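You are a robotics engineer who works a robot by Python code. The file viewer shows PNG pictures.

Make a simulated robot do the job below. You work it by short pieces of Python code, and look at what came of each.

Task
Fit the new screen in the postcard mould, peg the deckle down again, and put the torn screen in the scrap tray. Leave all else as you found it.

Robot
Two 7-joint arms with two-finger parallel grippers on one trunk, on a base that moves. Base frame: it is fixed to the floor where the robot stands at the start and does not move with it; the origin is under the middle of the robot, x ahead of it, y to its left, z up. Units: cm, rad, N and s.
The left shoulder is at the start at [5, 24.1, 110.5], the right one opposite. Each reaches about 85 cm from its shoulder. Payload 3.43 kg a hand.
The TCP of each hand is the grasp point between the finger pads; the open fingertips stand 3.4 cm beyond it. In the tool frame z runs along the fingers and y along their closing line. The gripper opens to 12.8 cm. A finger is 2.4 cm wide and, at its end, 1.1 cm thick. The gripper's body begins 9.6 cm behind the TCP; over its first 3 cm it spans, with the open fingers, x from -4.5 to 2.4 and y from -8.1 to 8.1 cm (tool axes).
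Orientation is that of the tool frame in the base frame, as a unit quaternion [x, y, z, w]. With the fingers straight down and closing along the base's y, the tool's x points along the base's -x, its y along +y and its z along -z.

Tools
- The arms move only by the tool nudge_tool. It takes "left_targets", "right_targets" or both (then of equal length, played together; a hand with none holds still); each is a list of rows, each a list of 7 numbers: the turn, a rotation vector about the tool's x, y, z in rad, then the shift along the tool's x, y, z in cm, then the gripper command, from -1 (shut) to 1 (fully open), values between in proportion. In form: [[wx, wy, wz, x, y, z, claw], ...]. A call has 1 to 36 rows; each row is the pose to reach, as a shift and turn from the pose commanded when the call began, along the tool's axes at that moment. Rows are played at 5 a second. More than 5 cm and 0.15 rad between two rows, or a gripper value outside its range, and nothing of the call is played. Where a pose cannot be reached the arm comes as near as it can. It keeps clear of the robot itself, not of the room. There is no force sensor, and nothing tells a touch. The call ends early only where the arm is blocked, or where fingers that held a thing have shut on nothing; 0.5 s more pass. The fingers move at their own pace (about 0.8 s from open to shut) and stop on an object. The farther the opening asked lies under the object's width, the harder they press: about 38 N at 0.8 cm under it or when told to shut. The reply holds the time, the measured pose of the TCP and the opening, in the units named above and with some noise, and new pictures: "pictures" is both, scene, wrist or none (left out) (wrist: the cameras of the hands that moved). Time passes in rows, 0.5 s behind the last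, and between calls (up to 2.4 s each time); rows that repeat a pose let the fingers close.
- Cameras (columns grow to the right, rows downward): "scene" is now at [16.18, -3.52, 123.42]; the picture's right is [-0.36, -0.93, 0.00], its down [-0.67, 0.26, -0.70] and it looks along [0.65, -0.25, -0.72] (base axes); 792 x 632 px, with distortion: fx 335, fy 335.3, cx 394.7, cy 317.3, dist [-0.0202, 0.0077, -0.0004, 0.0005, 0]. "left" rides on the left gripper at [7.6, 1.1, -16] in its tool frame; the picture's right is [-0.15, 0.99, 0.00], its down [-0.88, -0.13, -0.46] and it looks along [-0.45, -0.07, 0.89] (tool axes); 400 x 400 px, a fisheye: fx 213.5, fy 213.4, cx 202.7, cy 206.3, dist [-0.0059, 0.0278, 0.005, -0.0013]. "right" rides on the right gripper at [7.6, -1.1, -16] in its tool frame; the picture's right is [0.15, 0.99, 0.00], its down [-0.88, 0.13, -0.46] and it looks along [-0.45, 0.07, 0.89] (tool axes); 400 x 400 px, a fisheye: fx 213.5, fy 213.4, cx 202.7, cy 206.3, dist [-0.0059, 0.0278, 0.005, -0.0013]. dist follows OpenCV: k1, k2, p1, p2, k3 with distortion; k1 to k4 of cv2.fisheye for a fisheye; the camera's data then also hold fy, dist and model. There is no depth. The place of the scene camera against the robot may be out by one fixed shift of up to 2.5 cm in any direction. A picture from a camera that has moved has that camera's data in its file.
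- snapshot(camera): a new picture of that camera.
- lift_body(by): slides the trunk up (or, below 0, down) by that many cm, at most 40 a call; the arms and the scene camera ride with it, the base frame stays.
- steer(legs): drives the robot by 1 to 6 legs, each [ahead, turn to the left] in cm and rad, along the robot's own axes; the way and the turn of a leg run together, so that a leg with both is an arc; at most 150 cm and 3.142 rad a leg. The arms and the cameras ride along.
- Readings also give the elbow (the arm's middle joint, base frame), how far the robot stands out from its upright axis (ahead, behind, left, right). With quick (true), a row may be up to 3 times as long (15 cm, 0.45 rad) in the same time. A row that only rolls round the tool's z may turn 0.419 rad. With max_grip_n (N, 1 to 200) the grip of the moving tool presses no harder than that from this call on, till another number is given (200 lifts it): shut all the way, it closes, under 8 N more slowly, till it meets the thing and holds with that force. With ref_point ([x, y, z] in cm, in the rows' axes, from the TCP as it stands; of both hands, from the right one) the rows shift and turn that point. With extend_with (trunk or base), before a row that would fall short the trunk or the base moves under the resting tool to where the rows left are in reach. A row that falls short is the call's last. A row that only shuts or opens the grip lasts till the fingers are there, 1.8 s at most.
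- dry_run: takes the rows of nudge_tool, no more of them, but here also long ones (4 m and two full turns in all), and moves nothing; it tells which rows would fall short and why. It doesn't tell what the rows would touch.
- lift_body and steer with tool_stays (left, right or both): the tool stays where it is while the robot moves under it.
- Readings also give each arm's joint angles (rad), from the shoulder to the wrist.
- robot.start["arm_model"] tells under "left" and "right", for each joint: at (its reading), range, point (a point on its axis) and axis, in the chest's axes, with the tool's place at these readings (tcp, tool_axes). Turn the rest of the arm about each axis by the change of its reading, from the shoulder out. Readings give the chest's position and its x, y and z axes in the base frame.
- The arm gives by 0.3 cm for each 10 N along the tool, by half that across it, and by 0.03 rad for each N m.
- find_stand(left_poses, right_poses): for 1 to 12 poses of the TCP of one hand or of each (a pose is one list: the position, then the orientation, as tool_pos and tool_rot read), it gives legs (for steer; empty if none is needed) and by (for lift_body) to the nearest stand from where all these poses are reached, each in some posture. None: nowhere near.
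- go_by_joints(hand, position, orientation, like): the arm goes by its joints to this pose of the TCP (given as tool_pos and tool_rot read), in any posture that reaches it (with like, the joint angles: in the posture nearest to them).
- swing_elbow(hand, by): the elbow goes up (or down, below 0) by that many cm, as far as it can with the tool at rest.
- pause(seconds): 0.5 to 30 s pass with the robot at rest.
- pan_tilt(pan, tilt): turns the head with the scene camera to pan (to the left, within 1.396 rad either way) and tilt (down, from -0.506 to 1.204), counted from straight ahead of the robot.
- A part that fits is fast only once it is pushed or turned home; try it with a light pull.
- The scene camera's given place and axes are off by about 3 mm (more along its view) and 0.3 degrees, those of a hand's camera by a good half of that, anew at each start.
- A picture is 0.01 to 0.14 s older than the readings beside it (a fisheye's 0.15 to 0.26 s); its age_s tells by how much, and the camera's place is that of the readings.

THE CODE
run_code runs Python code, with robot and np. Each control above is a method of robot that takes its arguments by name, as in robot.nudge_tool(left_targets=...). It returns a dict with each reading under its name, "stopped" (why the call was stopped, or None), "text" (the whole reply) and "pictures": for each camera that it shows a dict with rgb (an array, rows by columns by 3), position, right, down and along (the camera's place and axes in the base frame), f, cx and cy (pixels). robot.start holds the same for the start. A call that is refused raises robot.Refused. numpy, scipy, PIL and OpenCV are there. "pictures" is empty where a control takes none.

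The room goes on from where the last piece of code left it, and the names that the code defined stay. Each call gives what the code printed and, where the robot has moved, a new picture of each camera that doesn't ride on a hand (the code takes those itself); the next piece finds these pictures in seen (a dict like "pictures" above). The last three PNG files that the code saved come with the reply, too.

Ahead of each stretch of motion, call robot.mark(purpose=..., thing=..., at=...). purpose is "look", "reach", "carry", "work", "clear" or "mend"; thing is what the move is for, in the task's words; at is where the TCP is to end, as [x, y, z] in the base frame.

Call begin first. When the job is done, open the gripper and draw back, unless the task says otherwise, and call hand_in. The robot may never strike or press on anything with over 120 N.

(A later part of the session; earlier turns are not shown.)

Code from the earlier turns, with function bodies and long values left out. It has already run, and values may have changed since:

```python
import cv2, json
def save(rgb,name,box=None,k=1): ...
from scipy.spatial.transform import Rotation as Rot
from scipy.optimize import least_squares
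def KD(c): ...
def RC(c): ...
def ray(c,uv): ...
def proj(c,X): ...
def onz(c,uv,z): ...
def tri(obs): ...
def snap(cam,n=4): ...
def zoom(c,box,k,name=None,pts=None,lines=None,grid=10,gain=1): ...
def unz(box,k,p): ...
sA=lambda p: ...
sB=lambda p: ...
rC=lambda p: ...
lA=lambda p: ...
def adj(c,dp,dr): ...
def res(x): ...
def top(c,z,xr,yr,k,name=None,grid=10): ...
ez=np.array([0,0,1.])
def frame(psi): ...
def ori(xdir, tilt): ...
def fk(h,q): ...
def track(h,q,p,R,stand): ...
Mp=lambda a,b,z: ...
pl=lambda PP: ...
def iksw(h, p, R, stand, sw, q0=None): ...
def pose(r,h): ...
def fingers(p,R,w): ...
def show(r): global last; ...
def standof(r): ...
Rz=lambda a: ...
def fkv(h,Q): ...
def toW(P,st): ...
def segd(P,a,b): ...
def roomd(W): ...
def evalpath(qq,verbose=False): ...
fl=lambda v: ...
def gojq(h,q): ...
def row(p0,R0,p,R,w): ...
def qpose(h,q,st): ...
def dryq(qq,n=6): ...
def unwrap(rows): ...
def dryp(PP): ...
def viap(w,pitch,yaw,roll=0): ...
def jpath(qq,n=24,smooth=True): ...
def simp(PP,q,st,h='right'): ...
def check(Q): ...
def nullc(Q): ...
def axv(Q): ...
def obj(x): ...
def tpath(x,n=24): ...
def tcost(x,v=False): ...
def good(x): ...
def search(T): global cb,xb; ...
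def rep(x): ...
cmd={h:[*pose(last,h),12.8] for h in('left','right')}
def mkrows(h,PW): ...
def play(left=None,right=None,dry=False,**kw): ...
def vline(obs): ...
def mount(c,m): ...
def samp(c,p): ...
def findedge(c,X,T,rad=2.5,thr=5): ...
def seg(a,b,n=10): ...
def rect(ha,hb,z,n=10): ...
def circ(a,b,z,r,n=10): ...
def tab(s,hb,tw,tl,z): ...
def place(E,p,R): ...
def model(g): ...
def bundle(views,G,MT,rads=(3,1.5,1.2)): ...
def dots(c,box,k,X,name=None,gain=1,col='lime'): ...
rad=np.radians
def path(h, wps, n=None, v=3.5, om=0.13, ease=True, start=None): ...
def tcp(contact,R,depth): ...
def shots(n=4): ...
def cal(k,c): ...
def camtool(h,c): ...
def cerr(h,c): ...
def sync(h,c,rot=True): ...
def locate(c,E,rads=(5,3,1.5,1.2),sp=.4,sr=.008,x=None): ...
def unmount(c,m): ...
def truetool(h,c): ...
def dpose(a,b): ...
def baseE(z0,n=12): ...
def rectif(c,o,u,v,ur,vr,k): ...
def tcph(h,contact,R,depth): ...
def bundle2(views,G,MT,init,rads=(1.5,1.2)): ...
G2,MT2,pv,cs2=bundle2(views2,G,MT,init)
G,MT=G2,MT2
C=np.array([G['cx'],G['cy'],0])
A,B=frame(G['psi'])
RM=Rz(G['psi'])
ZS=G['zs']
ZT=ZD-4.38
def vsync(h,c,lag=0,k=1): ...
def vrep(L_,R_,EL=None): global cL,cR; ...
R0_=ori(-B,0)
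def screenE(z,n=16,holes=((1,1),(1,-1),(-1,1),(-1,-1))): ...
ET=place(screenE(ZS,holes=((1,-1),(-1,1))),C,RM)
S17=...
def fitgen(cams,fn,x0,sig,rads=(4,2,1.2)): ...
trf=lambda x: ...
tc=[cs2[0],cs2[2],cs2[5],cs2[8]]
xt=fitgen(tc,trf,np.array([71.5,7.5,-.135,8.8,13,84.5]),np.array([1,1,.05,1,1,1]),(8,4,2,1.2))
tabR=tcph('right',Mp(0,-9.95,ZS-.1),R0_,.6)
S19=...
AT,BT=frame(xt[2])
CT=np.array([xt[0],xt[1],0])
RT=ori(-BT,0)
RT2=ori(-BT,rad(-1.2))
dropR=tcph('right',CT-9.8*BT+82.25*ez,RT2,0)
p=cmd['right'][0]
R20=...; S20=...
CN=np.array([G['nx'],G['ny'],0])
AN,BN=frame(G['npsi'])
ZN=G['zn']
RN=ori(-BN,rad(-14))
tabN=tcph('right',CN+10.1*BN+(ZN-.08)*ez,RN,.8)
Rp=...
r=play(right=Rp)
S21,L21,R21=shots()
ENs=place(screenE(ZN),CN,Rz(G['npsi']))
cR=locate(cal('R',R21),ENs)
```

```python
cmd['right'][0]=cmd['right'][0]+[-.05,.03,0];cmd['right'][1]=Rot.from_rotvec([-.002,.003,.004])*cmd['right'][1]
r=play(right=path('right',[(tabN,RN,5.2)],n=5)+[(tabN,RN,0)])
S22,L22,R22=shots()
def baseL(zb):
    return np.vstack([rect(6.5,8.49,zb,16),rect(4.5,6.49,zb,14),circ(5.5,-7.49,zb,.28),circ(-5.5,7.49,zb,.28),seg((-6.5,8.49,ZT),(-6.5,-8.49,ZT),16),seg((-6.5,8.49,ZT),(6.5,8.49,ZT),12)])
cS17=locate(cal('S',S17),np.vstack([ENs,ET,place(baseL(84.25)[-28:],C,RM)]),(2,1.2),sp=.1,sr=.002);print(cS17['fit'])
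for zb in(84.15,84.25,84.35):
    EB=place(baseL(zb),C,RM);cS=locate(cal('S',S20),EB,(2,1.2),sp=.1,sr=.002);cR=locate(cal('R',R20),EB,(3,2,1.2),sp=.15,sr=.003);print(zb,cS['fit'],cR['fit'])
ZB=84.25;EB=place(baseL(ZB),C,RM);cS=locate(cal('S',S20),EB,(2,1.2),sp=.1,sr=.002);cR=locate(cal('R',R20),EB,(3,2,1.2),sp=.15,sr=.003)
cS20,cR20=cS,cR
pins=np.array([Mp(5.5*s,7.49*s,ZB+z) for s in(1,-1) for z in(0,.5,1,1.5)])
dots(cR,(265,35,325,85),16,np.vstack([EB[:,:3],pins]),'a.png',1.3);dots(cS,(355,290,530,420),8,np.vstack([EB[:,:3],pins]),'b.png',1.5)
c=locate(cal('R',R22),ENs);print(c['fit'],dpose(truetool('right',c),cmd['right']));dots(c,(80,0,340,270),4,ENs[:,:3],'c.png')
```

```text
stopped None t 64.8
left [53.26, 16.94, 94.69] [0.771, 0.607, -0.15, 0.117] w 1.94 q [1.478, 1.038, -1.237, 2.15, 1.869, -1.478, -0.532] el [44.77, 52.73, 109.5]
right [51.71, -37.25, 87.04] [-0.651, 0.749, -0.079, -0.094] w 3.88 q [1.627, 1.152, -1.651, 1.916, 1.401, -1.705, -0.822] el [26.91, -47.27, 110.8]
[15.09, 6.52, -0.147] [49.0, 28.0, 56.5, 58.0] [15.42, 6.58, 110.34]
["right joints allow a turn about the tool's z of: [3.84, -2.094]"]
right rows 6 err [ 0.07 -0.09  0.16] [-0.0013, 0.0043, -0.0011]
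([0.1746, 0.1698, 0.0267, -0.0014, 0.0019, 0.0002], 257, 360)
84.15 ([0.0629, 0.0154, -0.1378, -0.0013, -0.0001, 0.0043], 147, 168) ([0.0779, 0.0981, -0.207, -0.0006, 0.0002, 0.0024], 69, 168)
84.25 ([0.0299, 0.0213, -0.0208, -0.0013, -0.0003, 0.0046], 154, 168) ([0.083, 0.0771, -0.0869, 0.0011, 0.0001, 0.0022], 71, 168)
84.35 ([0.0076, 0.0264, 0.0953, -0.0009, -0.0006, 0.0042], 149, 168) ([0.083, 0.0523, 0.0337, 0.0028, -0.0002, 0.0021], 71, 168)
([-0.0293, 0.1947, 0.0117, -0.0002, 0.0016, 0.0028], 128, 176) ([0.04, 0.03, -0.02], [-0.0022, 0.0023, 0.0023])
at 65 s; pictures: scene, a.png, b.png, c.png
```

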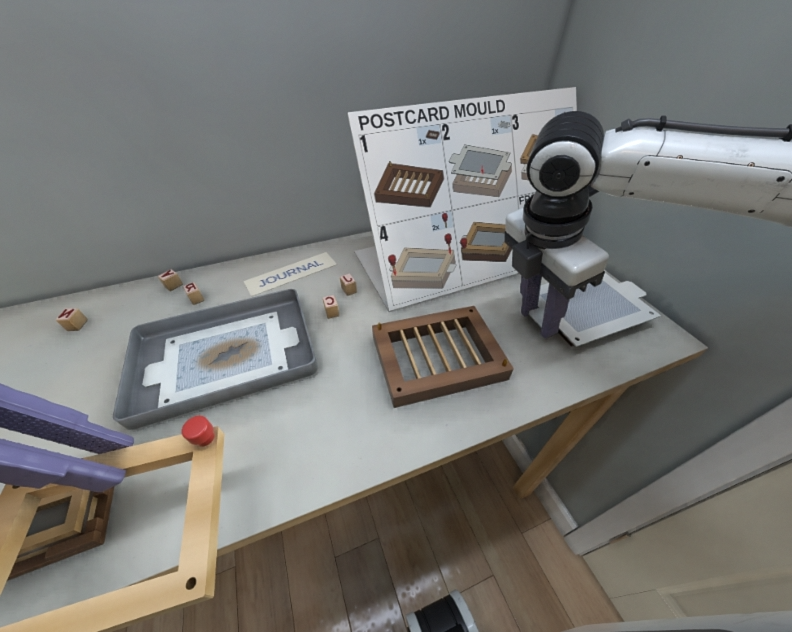

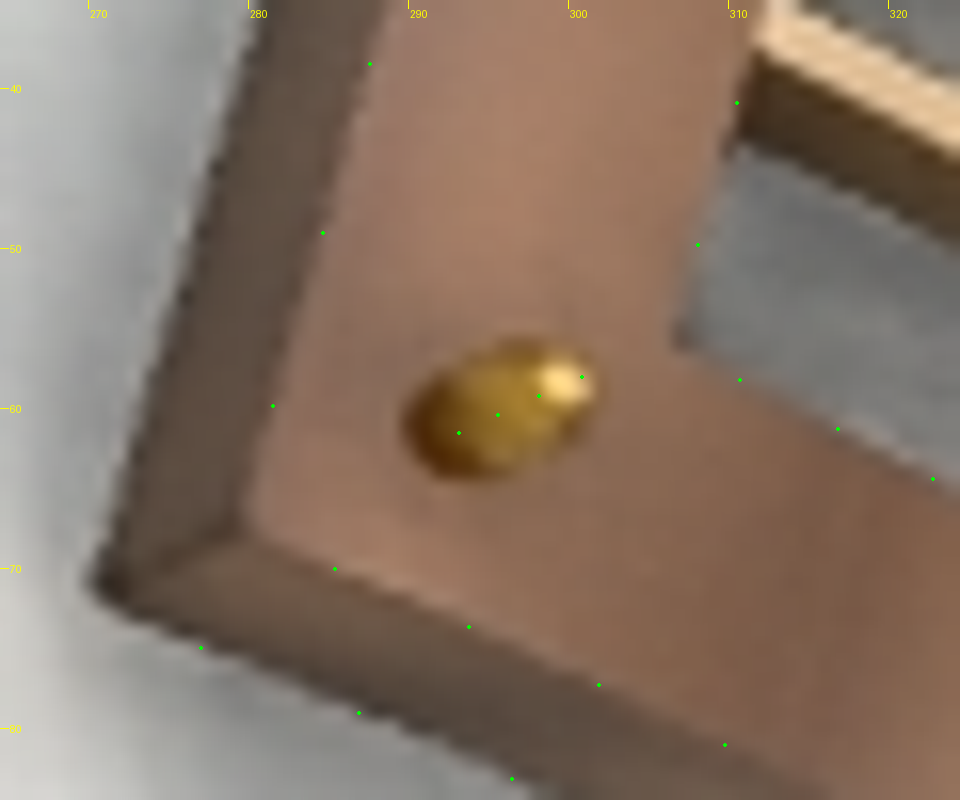

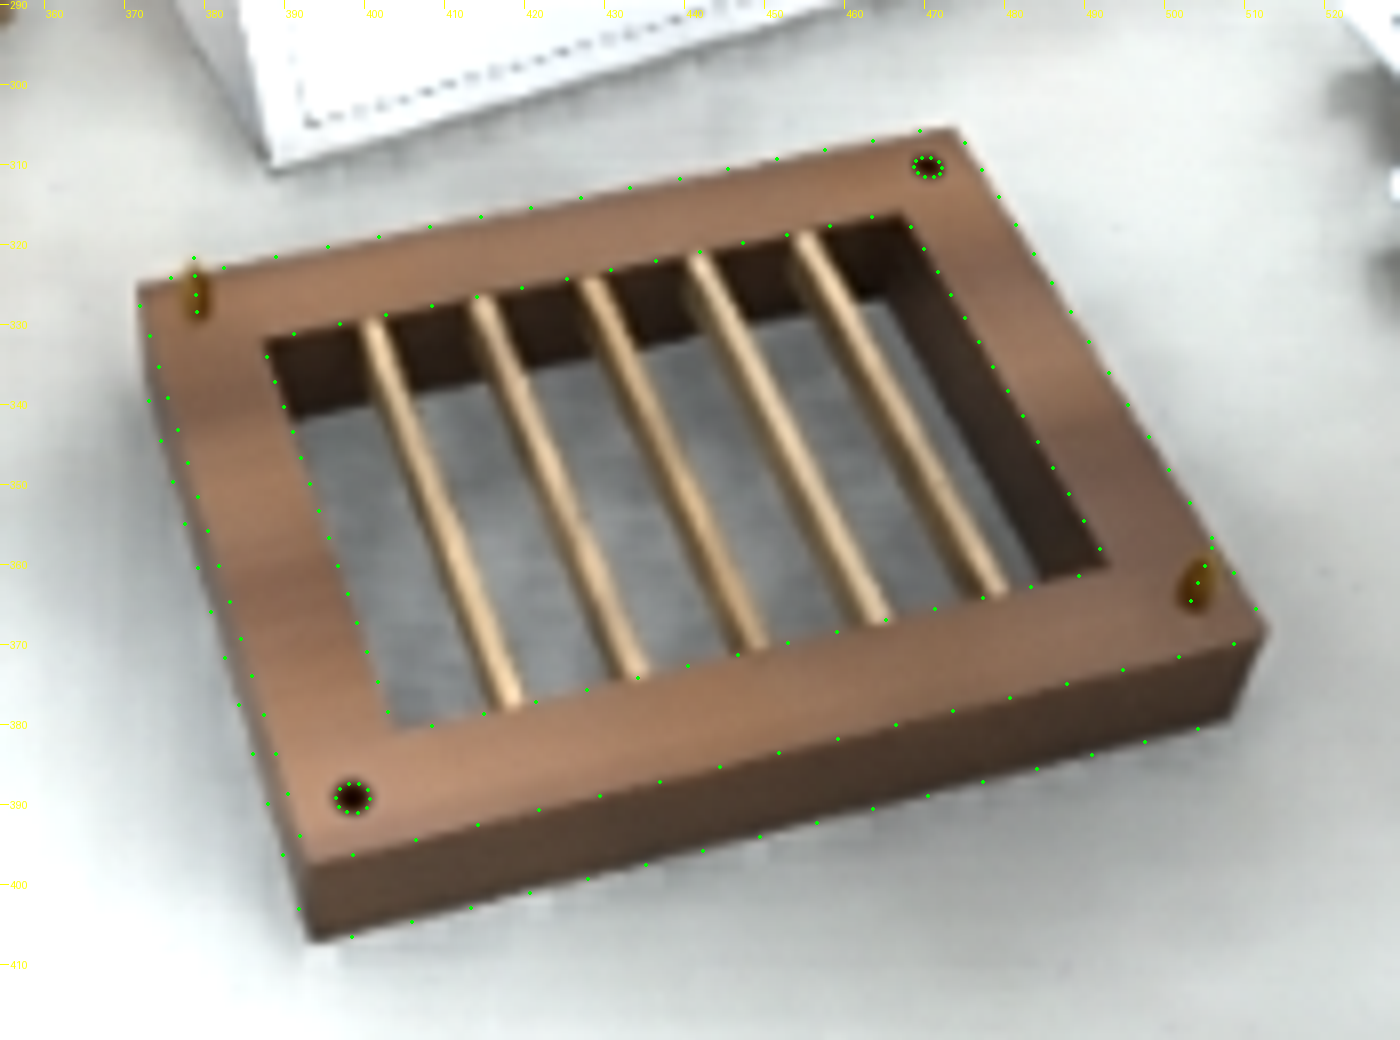

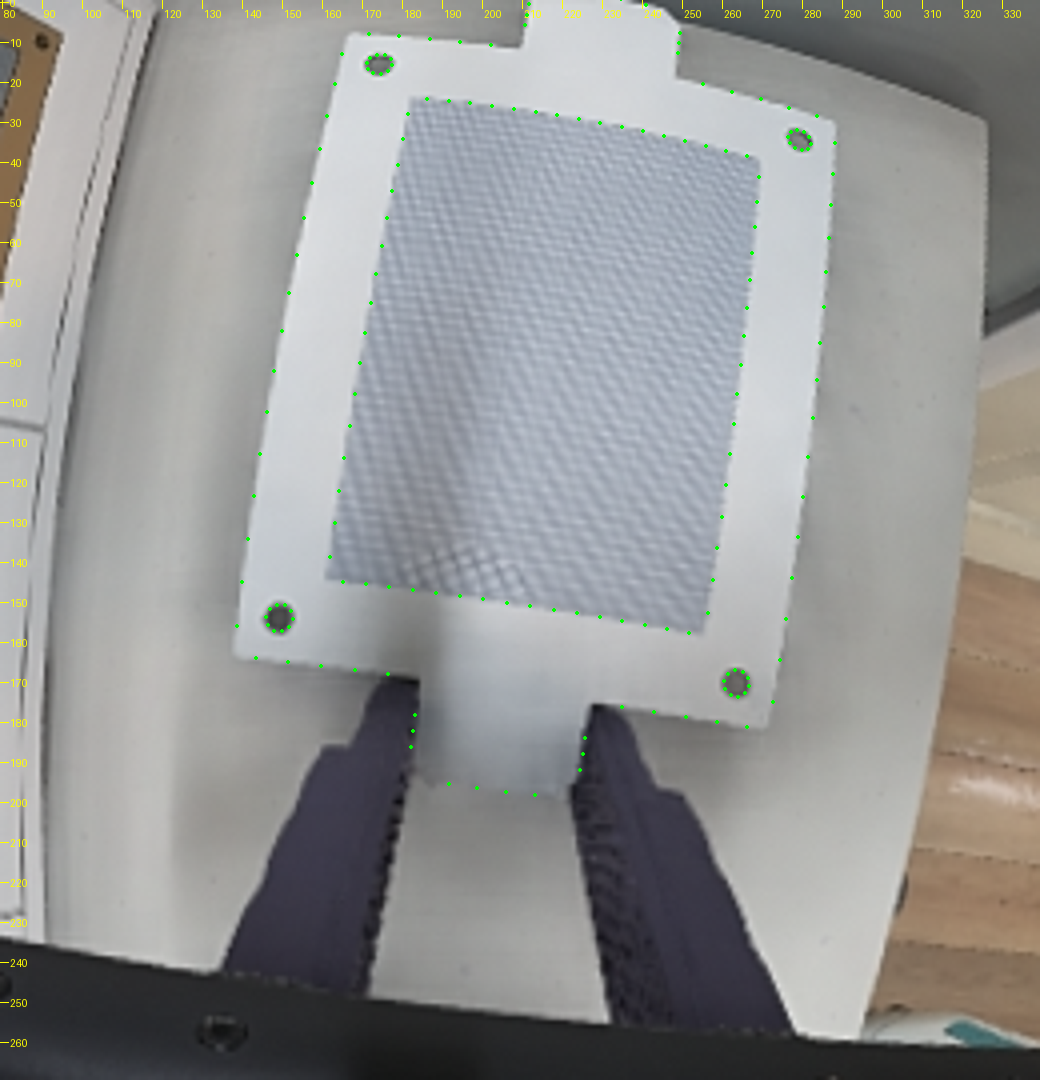

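```python
def inhand(h,c,Cw,Rw):
    p,R=truetool(h,c);return R.inv().apply(Cw-p),R.inv()*Rw
def handfor(ih,Cw,Rw):
    R=Rw*ih[1].inv();return Cw-R.apply(ih[0]),R
ihN=inhand('right',c,CN+ZN*ez,Rz(G['npsi']))
hp,hR=handfor(ihN,C+(ZS+1.85)*ez,Rz(G['psi']-.003))
p=cmd['right'][0]
Rp=[(p+.4*ez,RN,0),(p+1.5*ez+.1*BN,RN,0)]
Rp+=path('right',[(p+4*ez+2*BN,RN,0),(hp+1.9*ez-2*B,hR,0),(hp+.8*ez,hR,0)],start=Rp[-1],n=12)+[(hp+.35*ez,hR,0),(hp+.07*ez,hR,0),(hp,hR,0)]
robot.mark(purpose='carry',thing='new screen',at=fl(hp-1.5*ez))
r=play(right=Rp)
S23,L23,R23=shots(8)
SL=screenE(0)
def fitobj(cams,EL,p,R,rads=(4,2,1.2),sig=(.4,.015)):
    fn=lambda x:place(EL,p+x[:3],Rot.from_rotvec(x[3:])*R)
    x=fitgen(cams,fn,np.zeros(6),np.repeat(sig,3),rads);return p+x[:3],Rot.from_rotvec(x[3:])*R
zoom(S23,(340,270,540,420),7,'a.png',gain=1.2);zoom(R23,(0,0,400,270),4,'b.png')
```

```text
stopped None t 68.5
left [53.26, 16.94, 94.7] [0.771, 0.607, -0.15, 0.117] w 1.94 q [1.473, 1.04, -1.241, 2.152, 1.864, -1.475, -0.534] el [44.67, 52.69, 109.61]
right [57.58, -10.63, 88.94] [-0.61, 0.783, -0.075, -0.097] w 3.88 q [1.672, 0.363, -1.655, 1.656, 1.616, -1.758, -0.187] el [44.52, -31.44, 113.23]
[15.09, 6.52, -0.147] [51.3, 28.0, 56.5, 39.0] [15.21, 6.54, 110.52]
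["right joints allow a turn about the tool's z of: [3.142, -2.793]"]
right rows 17 err [ 0.18 -0.1   0.04] [0.0007, -0.0013, -0.003]
at 69 s; pictures: scene, a.png, b.png
```

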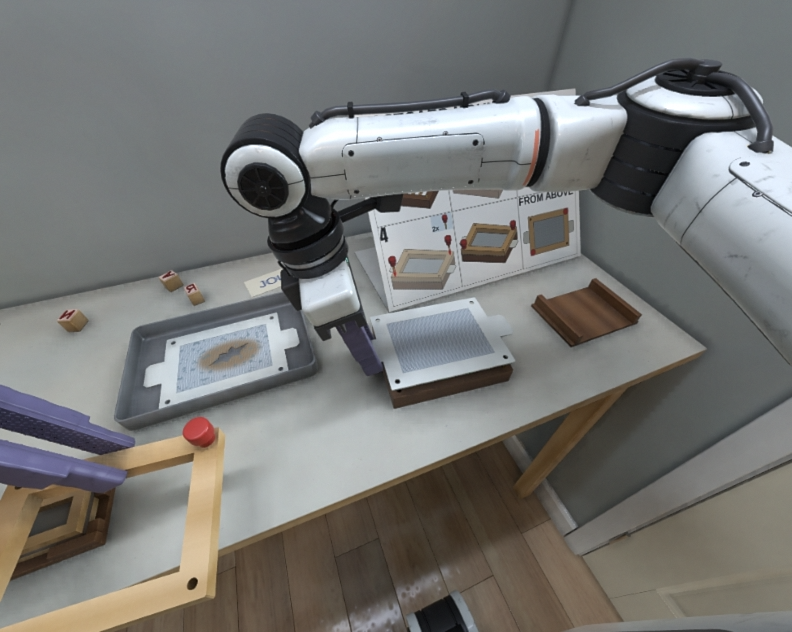

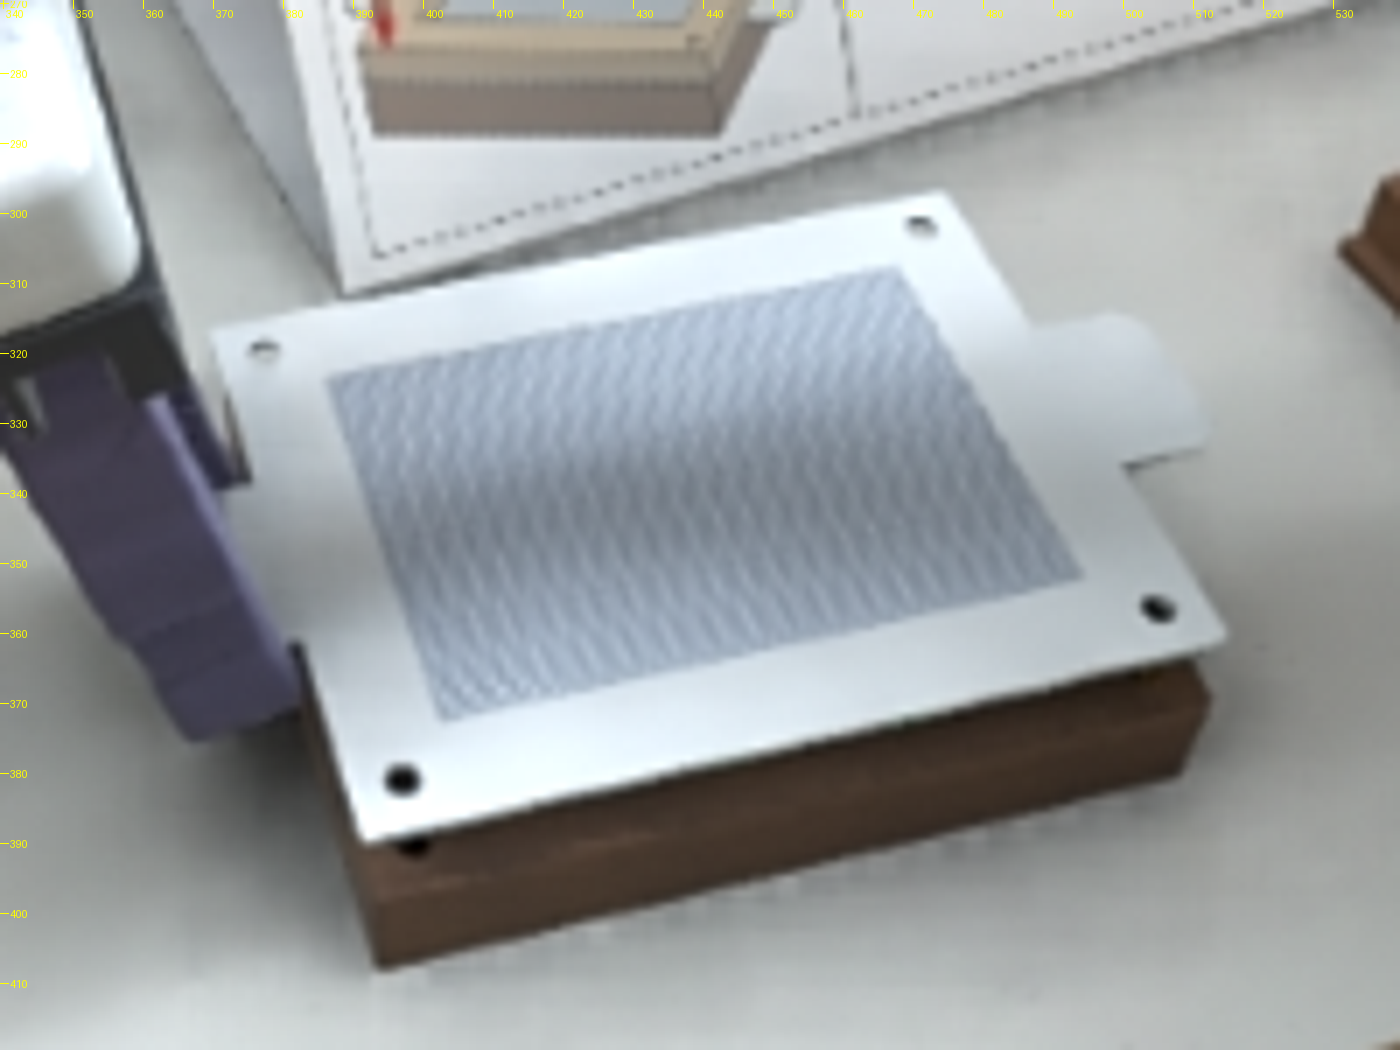

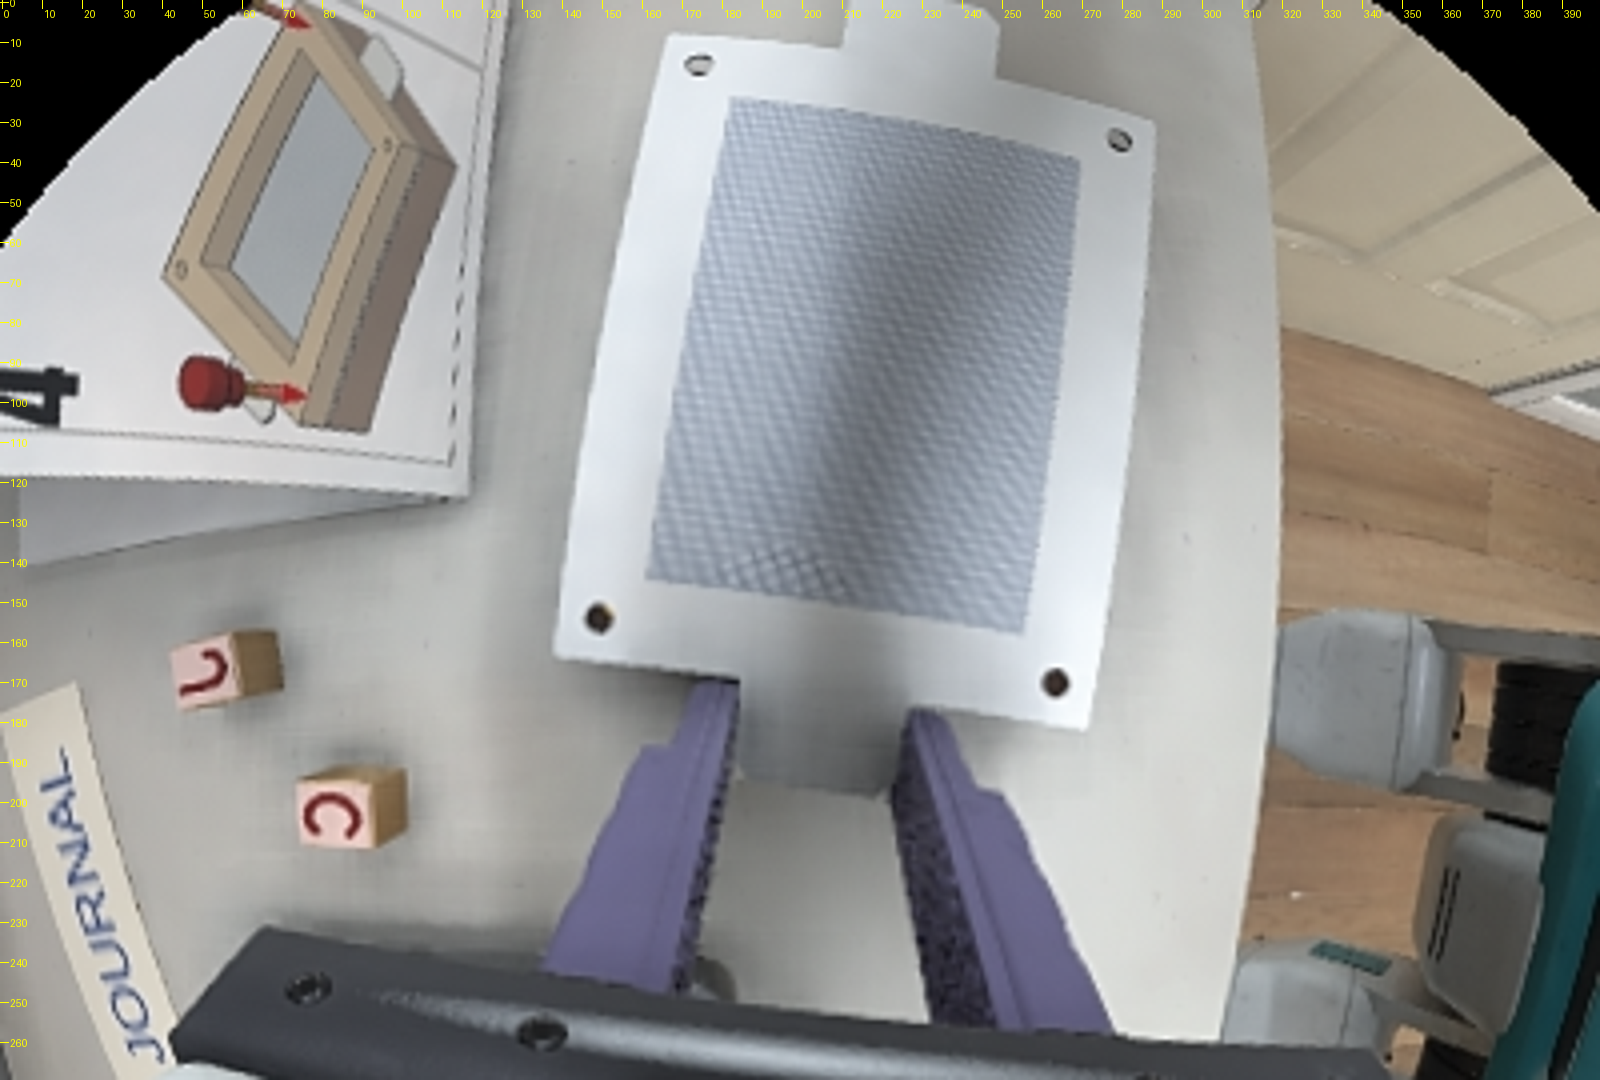

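```python
ZT=ZB-2.55
EB=place(baseL(ZB),C,RM)
cRef=locate(cal('S',S22),EB,(2,1.2,1.0),sp=.1,sr=.003);print(cRef['fit'])
def gray(c):
    g=np.asarray(c['rgb'],np.float32).mean(2);g=np.log(g+8);g=g-cv2.GaussianBlur(g,(0,0),4);return np.clip(128+160*g,0,255).astype(np.uint8)
def regis(c,ref=None):
    ref=ref or cRef;g0,g1=gray(ref),gray(c);m=np.zeros_like(g0)
    m[215:308,365:585]=255;m[250:325,150:360]=255;m[300:345,50:95]=255;m[330:440,560:715]=255;m[368:412,385:520]=255
    p=cv2.goodFeaturesToTrack(g0,300,.02,4,mask=m)
    q,st_,er=cv2.calcOpticalFlowPyrLK(g0,g1,p,None,winSize=(11,11),maxLevel=1,criteria=(3,50,.001));ok=(st_.ravel()>0)&(er.ravel()<8)&(np.linalg.norm(q-p,axis=2).ravel()<3)
    p=p[ok,0];q=q[ok,0];X=onz(ref,p,84.);c2=dict(ref);c2['rgb']=c['rgb']
    s=least_squares(lambda x:np.r_[((proj(adj(c2,x[:3],x[3:]),X)-q)/.15).ravel(),x[:3]/.05,x[3:]/.003],np.zeros(6),loss='cauchy',x_scale=[1,1,1,.02,.02,.02])
    c2=adj(c2,s.x[:3],s.x[3:]);c2['fit']=(np.round(s.x,4).tolist(),len(p),round(float(np.median(np.abs(s.fun)))*.15,3));return c2
def rel(p,R):
    o=RM.inv().apply(p-C);rv=(RM.inv()*R).as_rotvec()
    hs=[RM.inv().apply(p+R.apply([5.5*s,7.49*s,0])-C)-[5.5*s,7.49*s,0] for s in(1,-1)]
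    print('centre',np.round(o,3).tolist(),'rot',np.round(rv,4).tolist(),'FL',hs[0],'NR',hs[1]);return o,rv
c17=regis(S17);print(c17['fit']);print('torn seated:');rel(*fitobj([c17],screenE(0,holes=((1,-1),(-1,1))),C+ZS*ez,RM,sig=(.2,.005)))
c19=regis(S19);print('torn +2.5:');rel(*fitobj([c19],SL,C+(ZS+2.45)*ez,RM,sig=(.2,.005)))
cS=regis(S23);print(cS['fit'])
po=fitobj([cS],SL,C+(ZS+1.85)*ez,RM,sig=(.2,.005));o,rv=rel(*po)
dots(cS,(340,270,540,420),7,np.vstack([place(SL,*po),EB])[:,:3],'a.png',1.2)
cR=locate(cal('R',R23),place(SL,*po));print(cR['fit'])
tips=np.vstack([place(circ(5.5*s,7.49*s,ZB+1.35,.1,6),C,RM)[:,:3] for s in(1,-1)]+[place(circ(5.5,7.49,ZB,.25,12),C,RM)[:,:3],EB[:,:3]])
def holepics(cR,name):
    ims=[]
    for a_,b_ in((5.5,7.49),(-5.5,7.49),(-5.5,-7.49)):
        u,v=np.round(proj(cR,po[0]+po[1].apply([a_,b_,0]))).astype(int);ims.append(np.array(dots(cR,(u-10,v-10,u+10,v+10),24,tips,gain=1.6)))
    save(np.hstack(ims),name)
holepics(cR,'b.png')
```

```text
([0.0267, 0.0257, -0.0385, -0.0015, -0.0004, 0.0049], 160, 168)
([-0.1272, 0.0738, 0.1121, -0.002, -0.0035, 0.0001], 119, 0.063)
torn seated:
centre [-0.046, -0.007, 84.497] rot [0.0004, -0.0043, 0.0088] FL [-0.11  0.04 84.52] NR [ 0.02 -0.06 84.47]
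torn +2.5:
centre [-0.093, 0.011, 86.998] rot [-0.0027, -0.0084, 0.0004] FL [-0.1   0.01 87.02] NR [-0.09  0.01 86.97]
([-0.0938, 0.0839, 0.1086, -0.0019, -0.0026, -0.0001], 84, 0.065)
centre [0.054, 0.217, 86.297] rot [0.0018, -0.0068, -0.0018] FL [ 0.07  0.21 86.35] NR [ 0.04  0.23 86.25]
([-0.0497, 0.1603, -0.003, 0.0007, -0.0057, 0.0028], 130, 176)
at 69 s; pictures: a.png, b.png
```

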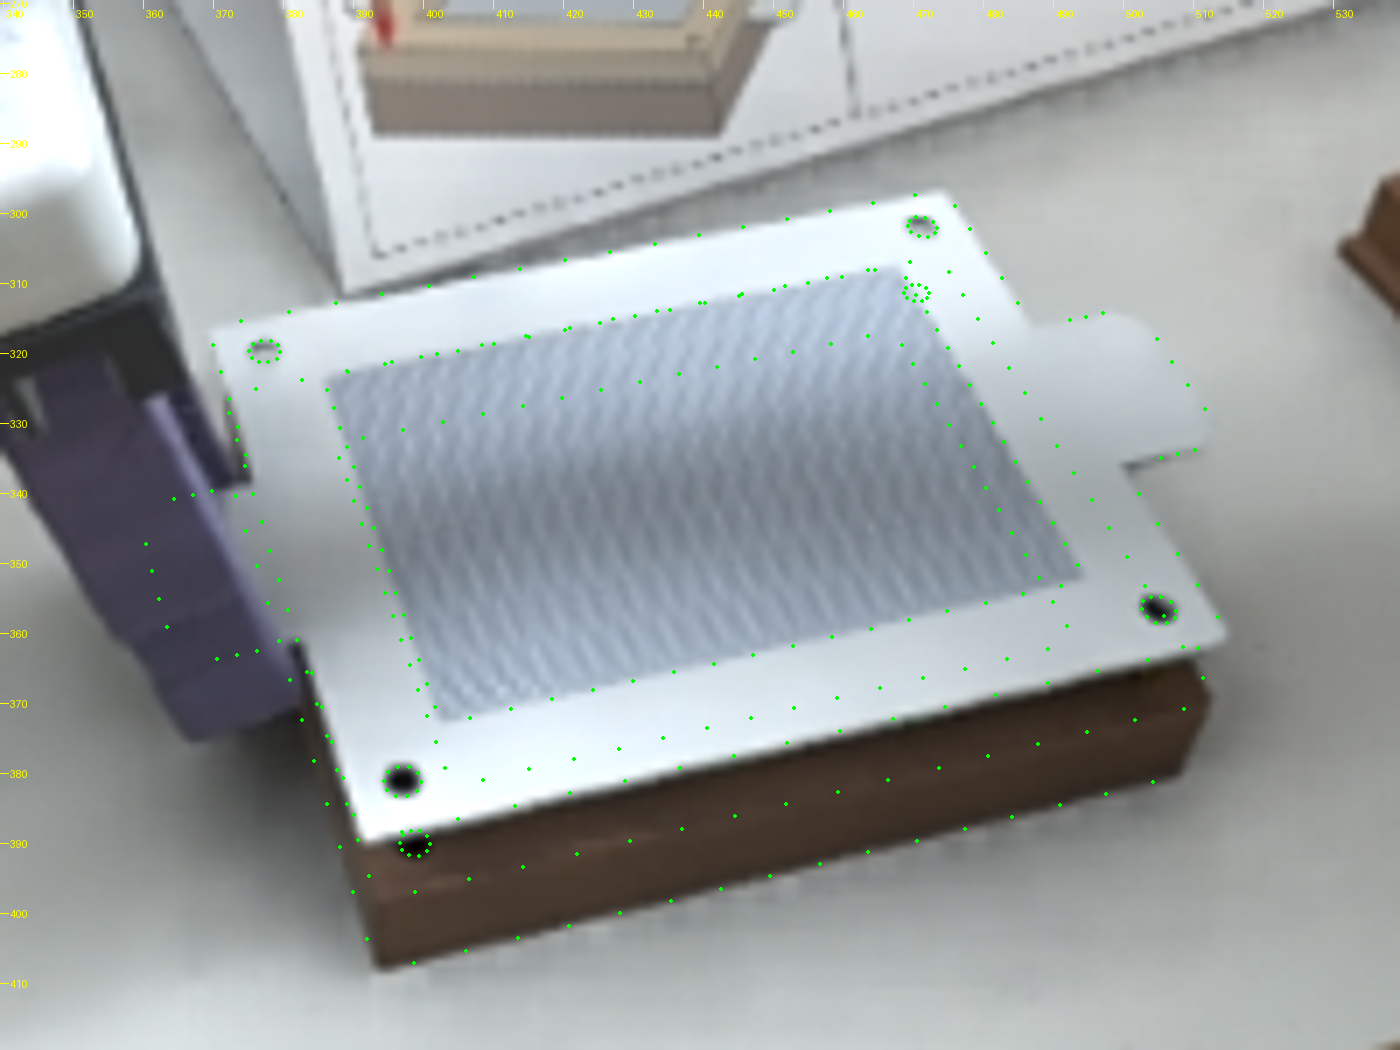

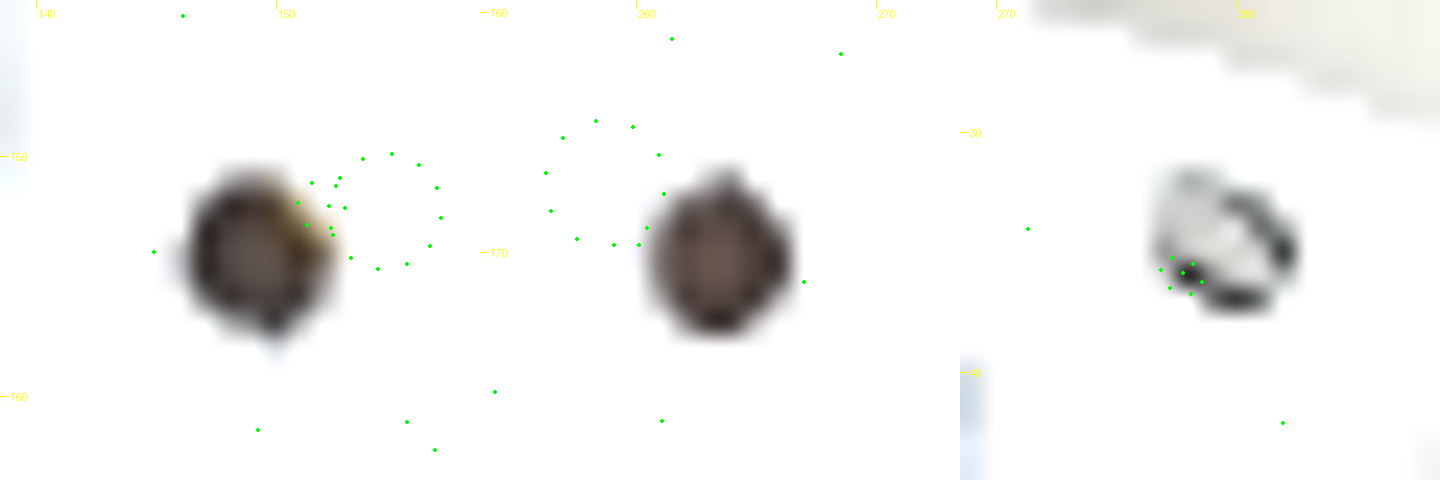

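```python
def corr(h,po,da,db,dz,dyaw=0,dtilt=(0,0)):
    dR=Rot.from_rotvec(RM.apply([dtilt[0],dtilt[1],dyaw]));p,R,w=cmd[h]
    return po[0]+dR.apply(p-po[0])+RM.apply([da,db,dz]),dR*R,w
t=corr('right',po,-.08,-.22,-.35,.003)
r=play(right=[(t[0]+.15*ez,t[1],0),(t[0]+.03*ez,t[1],0),t])
def meas(z):
    global po,o,rv,cS,cR
    S_,R_=snap('scene',8),snap('right',8);cS=regis(S_);print(cS['fit'])
    po=fitobj([cS],SL,C+z*ez,RM,sig=(.2,.005));o,rv=rel(*po)
    zoom(cS,(340,270,540,420),7,'a.png',gain=1.1)
    cR=locate(cal('R',R_),place(SL,*po));holepics(cR,'b.png')
meas(85.95)
```

```text
stopped None t 69.4
left [53.26, 16.93, 94.69] [0.771, 0.607, -0.15, 0.117] w 1.94 q [1.473, 1.04, -1.241, 2.152, 1.864, -1.475, -0.534] el [44.67, 52.69, 109.61]
right [57.42, -10.88, 88.52] [-0.61, 0.783, -0.075, -0.098] w 3.88 q [1.665, 0.372, -1.658, 1.663, 1.609, -1.752, -0.187] el [44.41, -31.74, 113.1]
[15.09, 6.52, -0.147] [51.3, 28.0, 56.5, 39.3] [15.21, 6.54, 110.52]
["right joints allow a turn about the tool's z of: [3.142, -2.793]"]
right rows 3 err [ 0.18 -0.17 -0.03] [-0.0005, 0.0003, -0.0062]
([-0.077, 0.0697, 0.1203, -0.0017, -0.0022, -0.0002], 78, 0.072)
centre [0.041, -0.055, 85.873] rot [0.0004, -0.0067, -0.0019] FL [ 0.06 -0.07 85.91] NR [ 0.03 -0.04 85.83]
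at 69 s; pictures: scene, a.png, b.png
```

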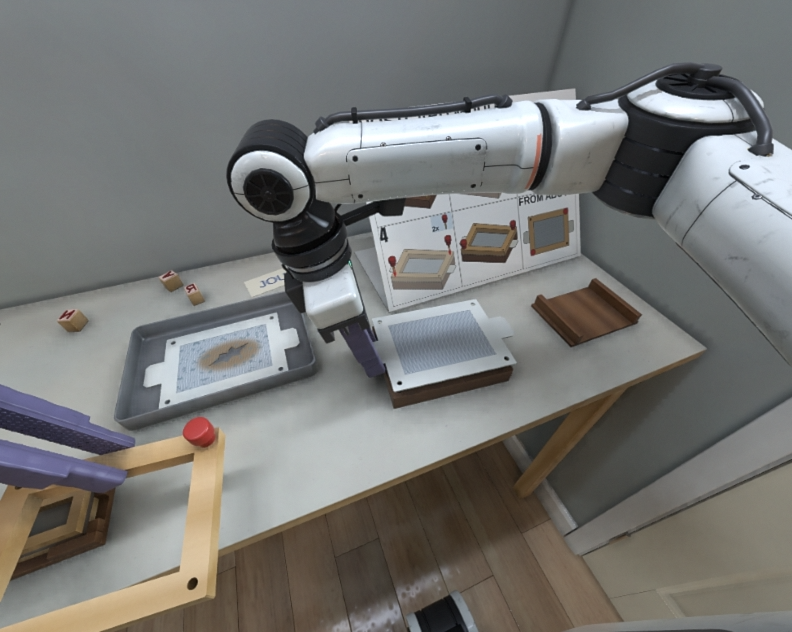

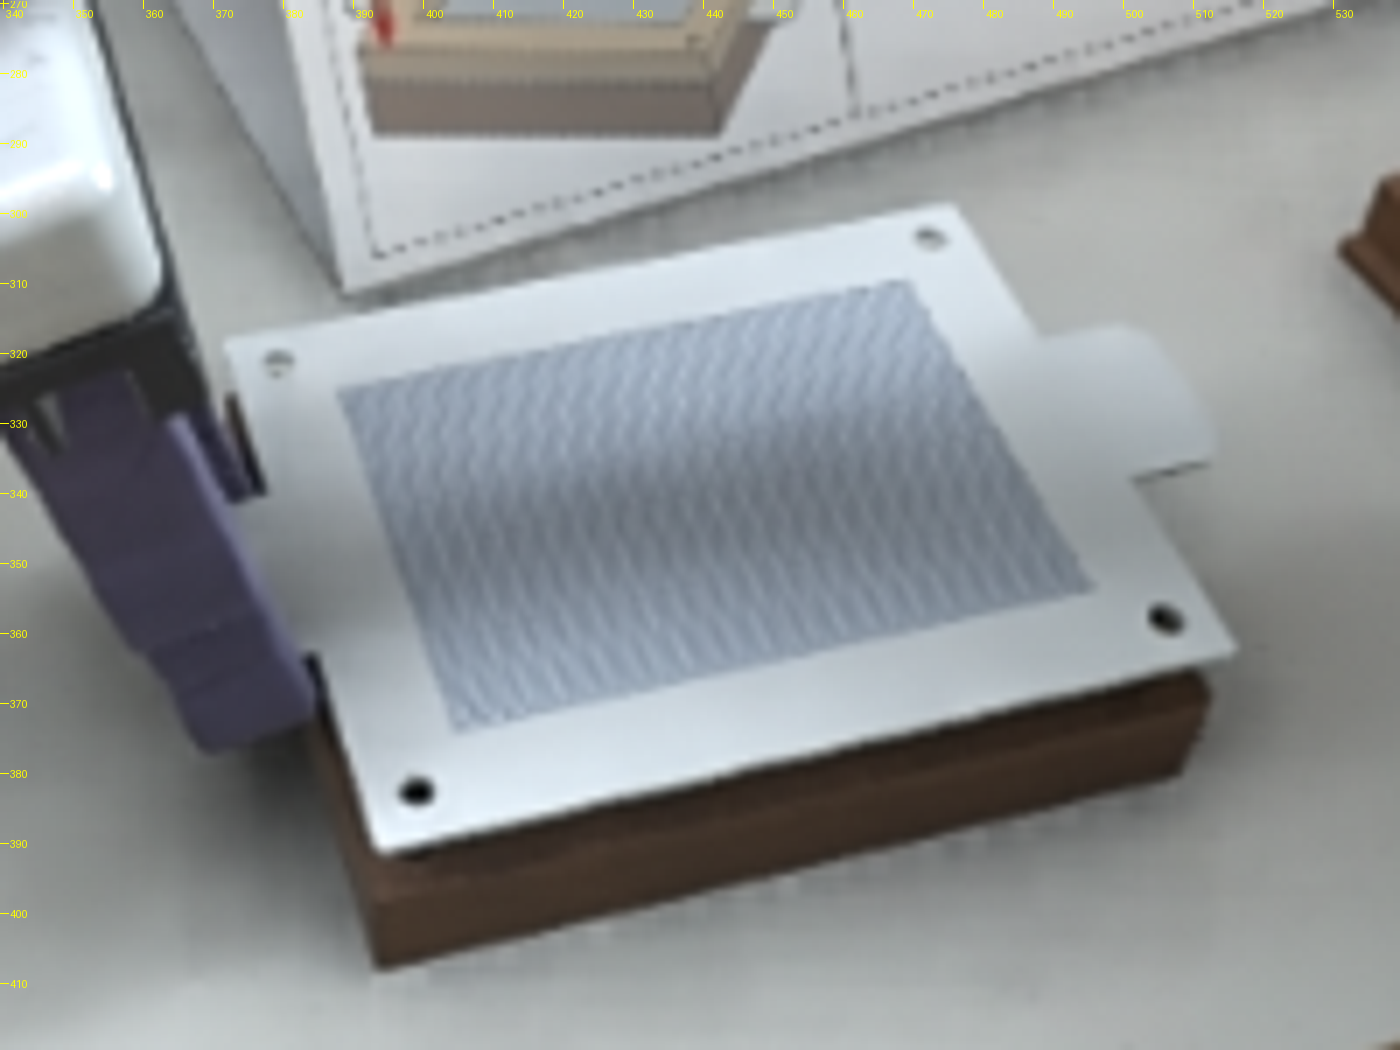

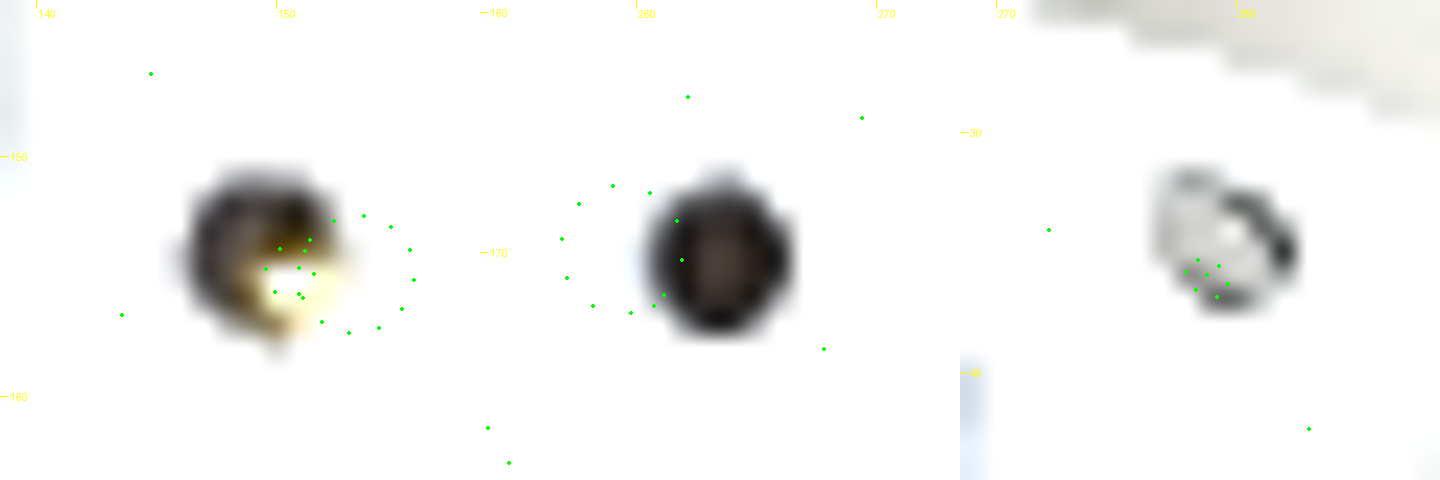

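```python
t=corr('right',po,-.06,.08,-.9,.001)
r=play(right=[(t[0]+z*ez,t[1],0) for z in(.82,.6,.3,.08,0)])
meas(85.0)
zoom(cR,(120,0,310,210),5,'c.png')
```

```text
stopped None t 70.8
left [53.26, 16.93, 94.69] [0.771, 0.607, -0.15, 0.117] w 1.94 q [1.473, 1.04, -1.241, 2.152, 1.864, -1.475, -0.534] el [44.67, 52.69, 109.61]
right [57.4, -10.75, 87.68] [-0.61, 0.783, -0.075, -0.097] w 3.88 q [1.648, 0.37, -1.667, 1.669, 1.593, -1.738, -0.18] el [44.8, -31.7, 112.53]
[15.09, 6.52, -0.147] [51.2, 28.0, 56.5, 39.3] [15.21, 6.55, 110.52]
["right joints allow a turn about the tool's z of: [3.142, -2.793]"]
right rows 5 err [ 0.21 -0.13  0.03] [0.0007, -0.0013, -0.007]
([-0.0933, 0.0779, 0.1088, -0.0018, -0.0026, -0.0001], 75, 0.064)
centre [-0.092, 0.022, 84.907] rot [0.0018, -0.0052, -0.0011] FL [-0.08  0.02 84.95] NR [-0.1   0.03 84.87]
at 71 s; pictures: scene, a.png, b.png, c.png
```

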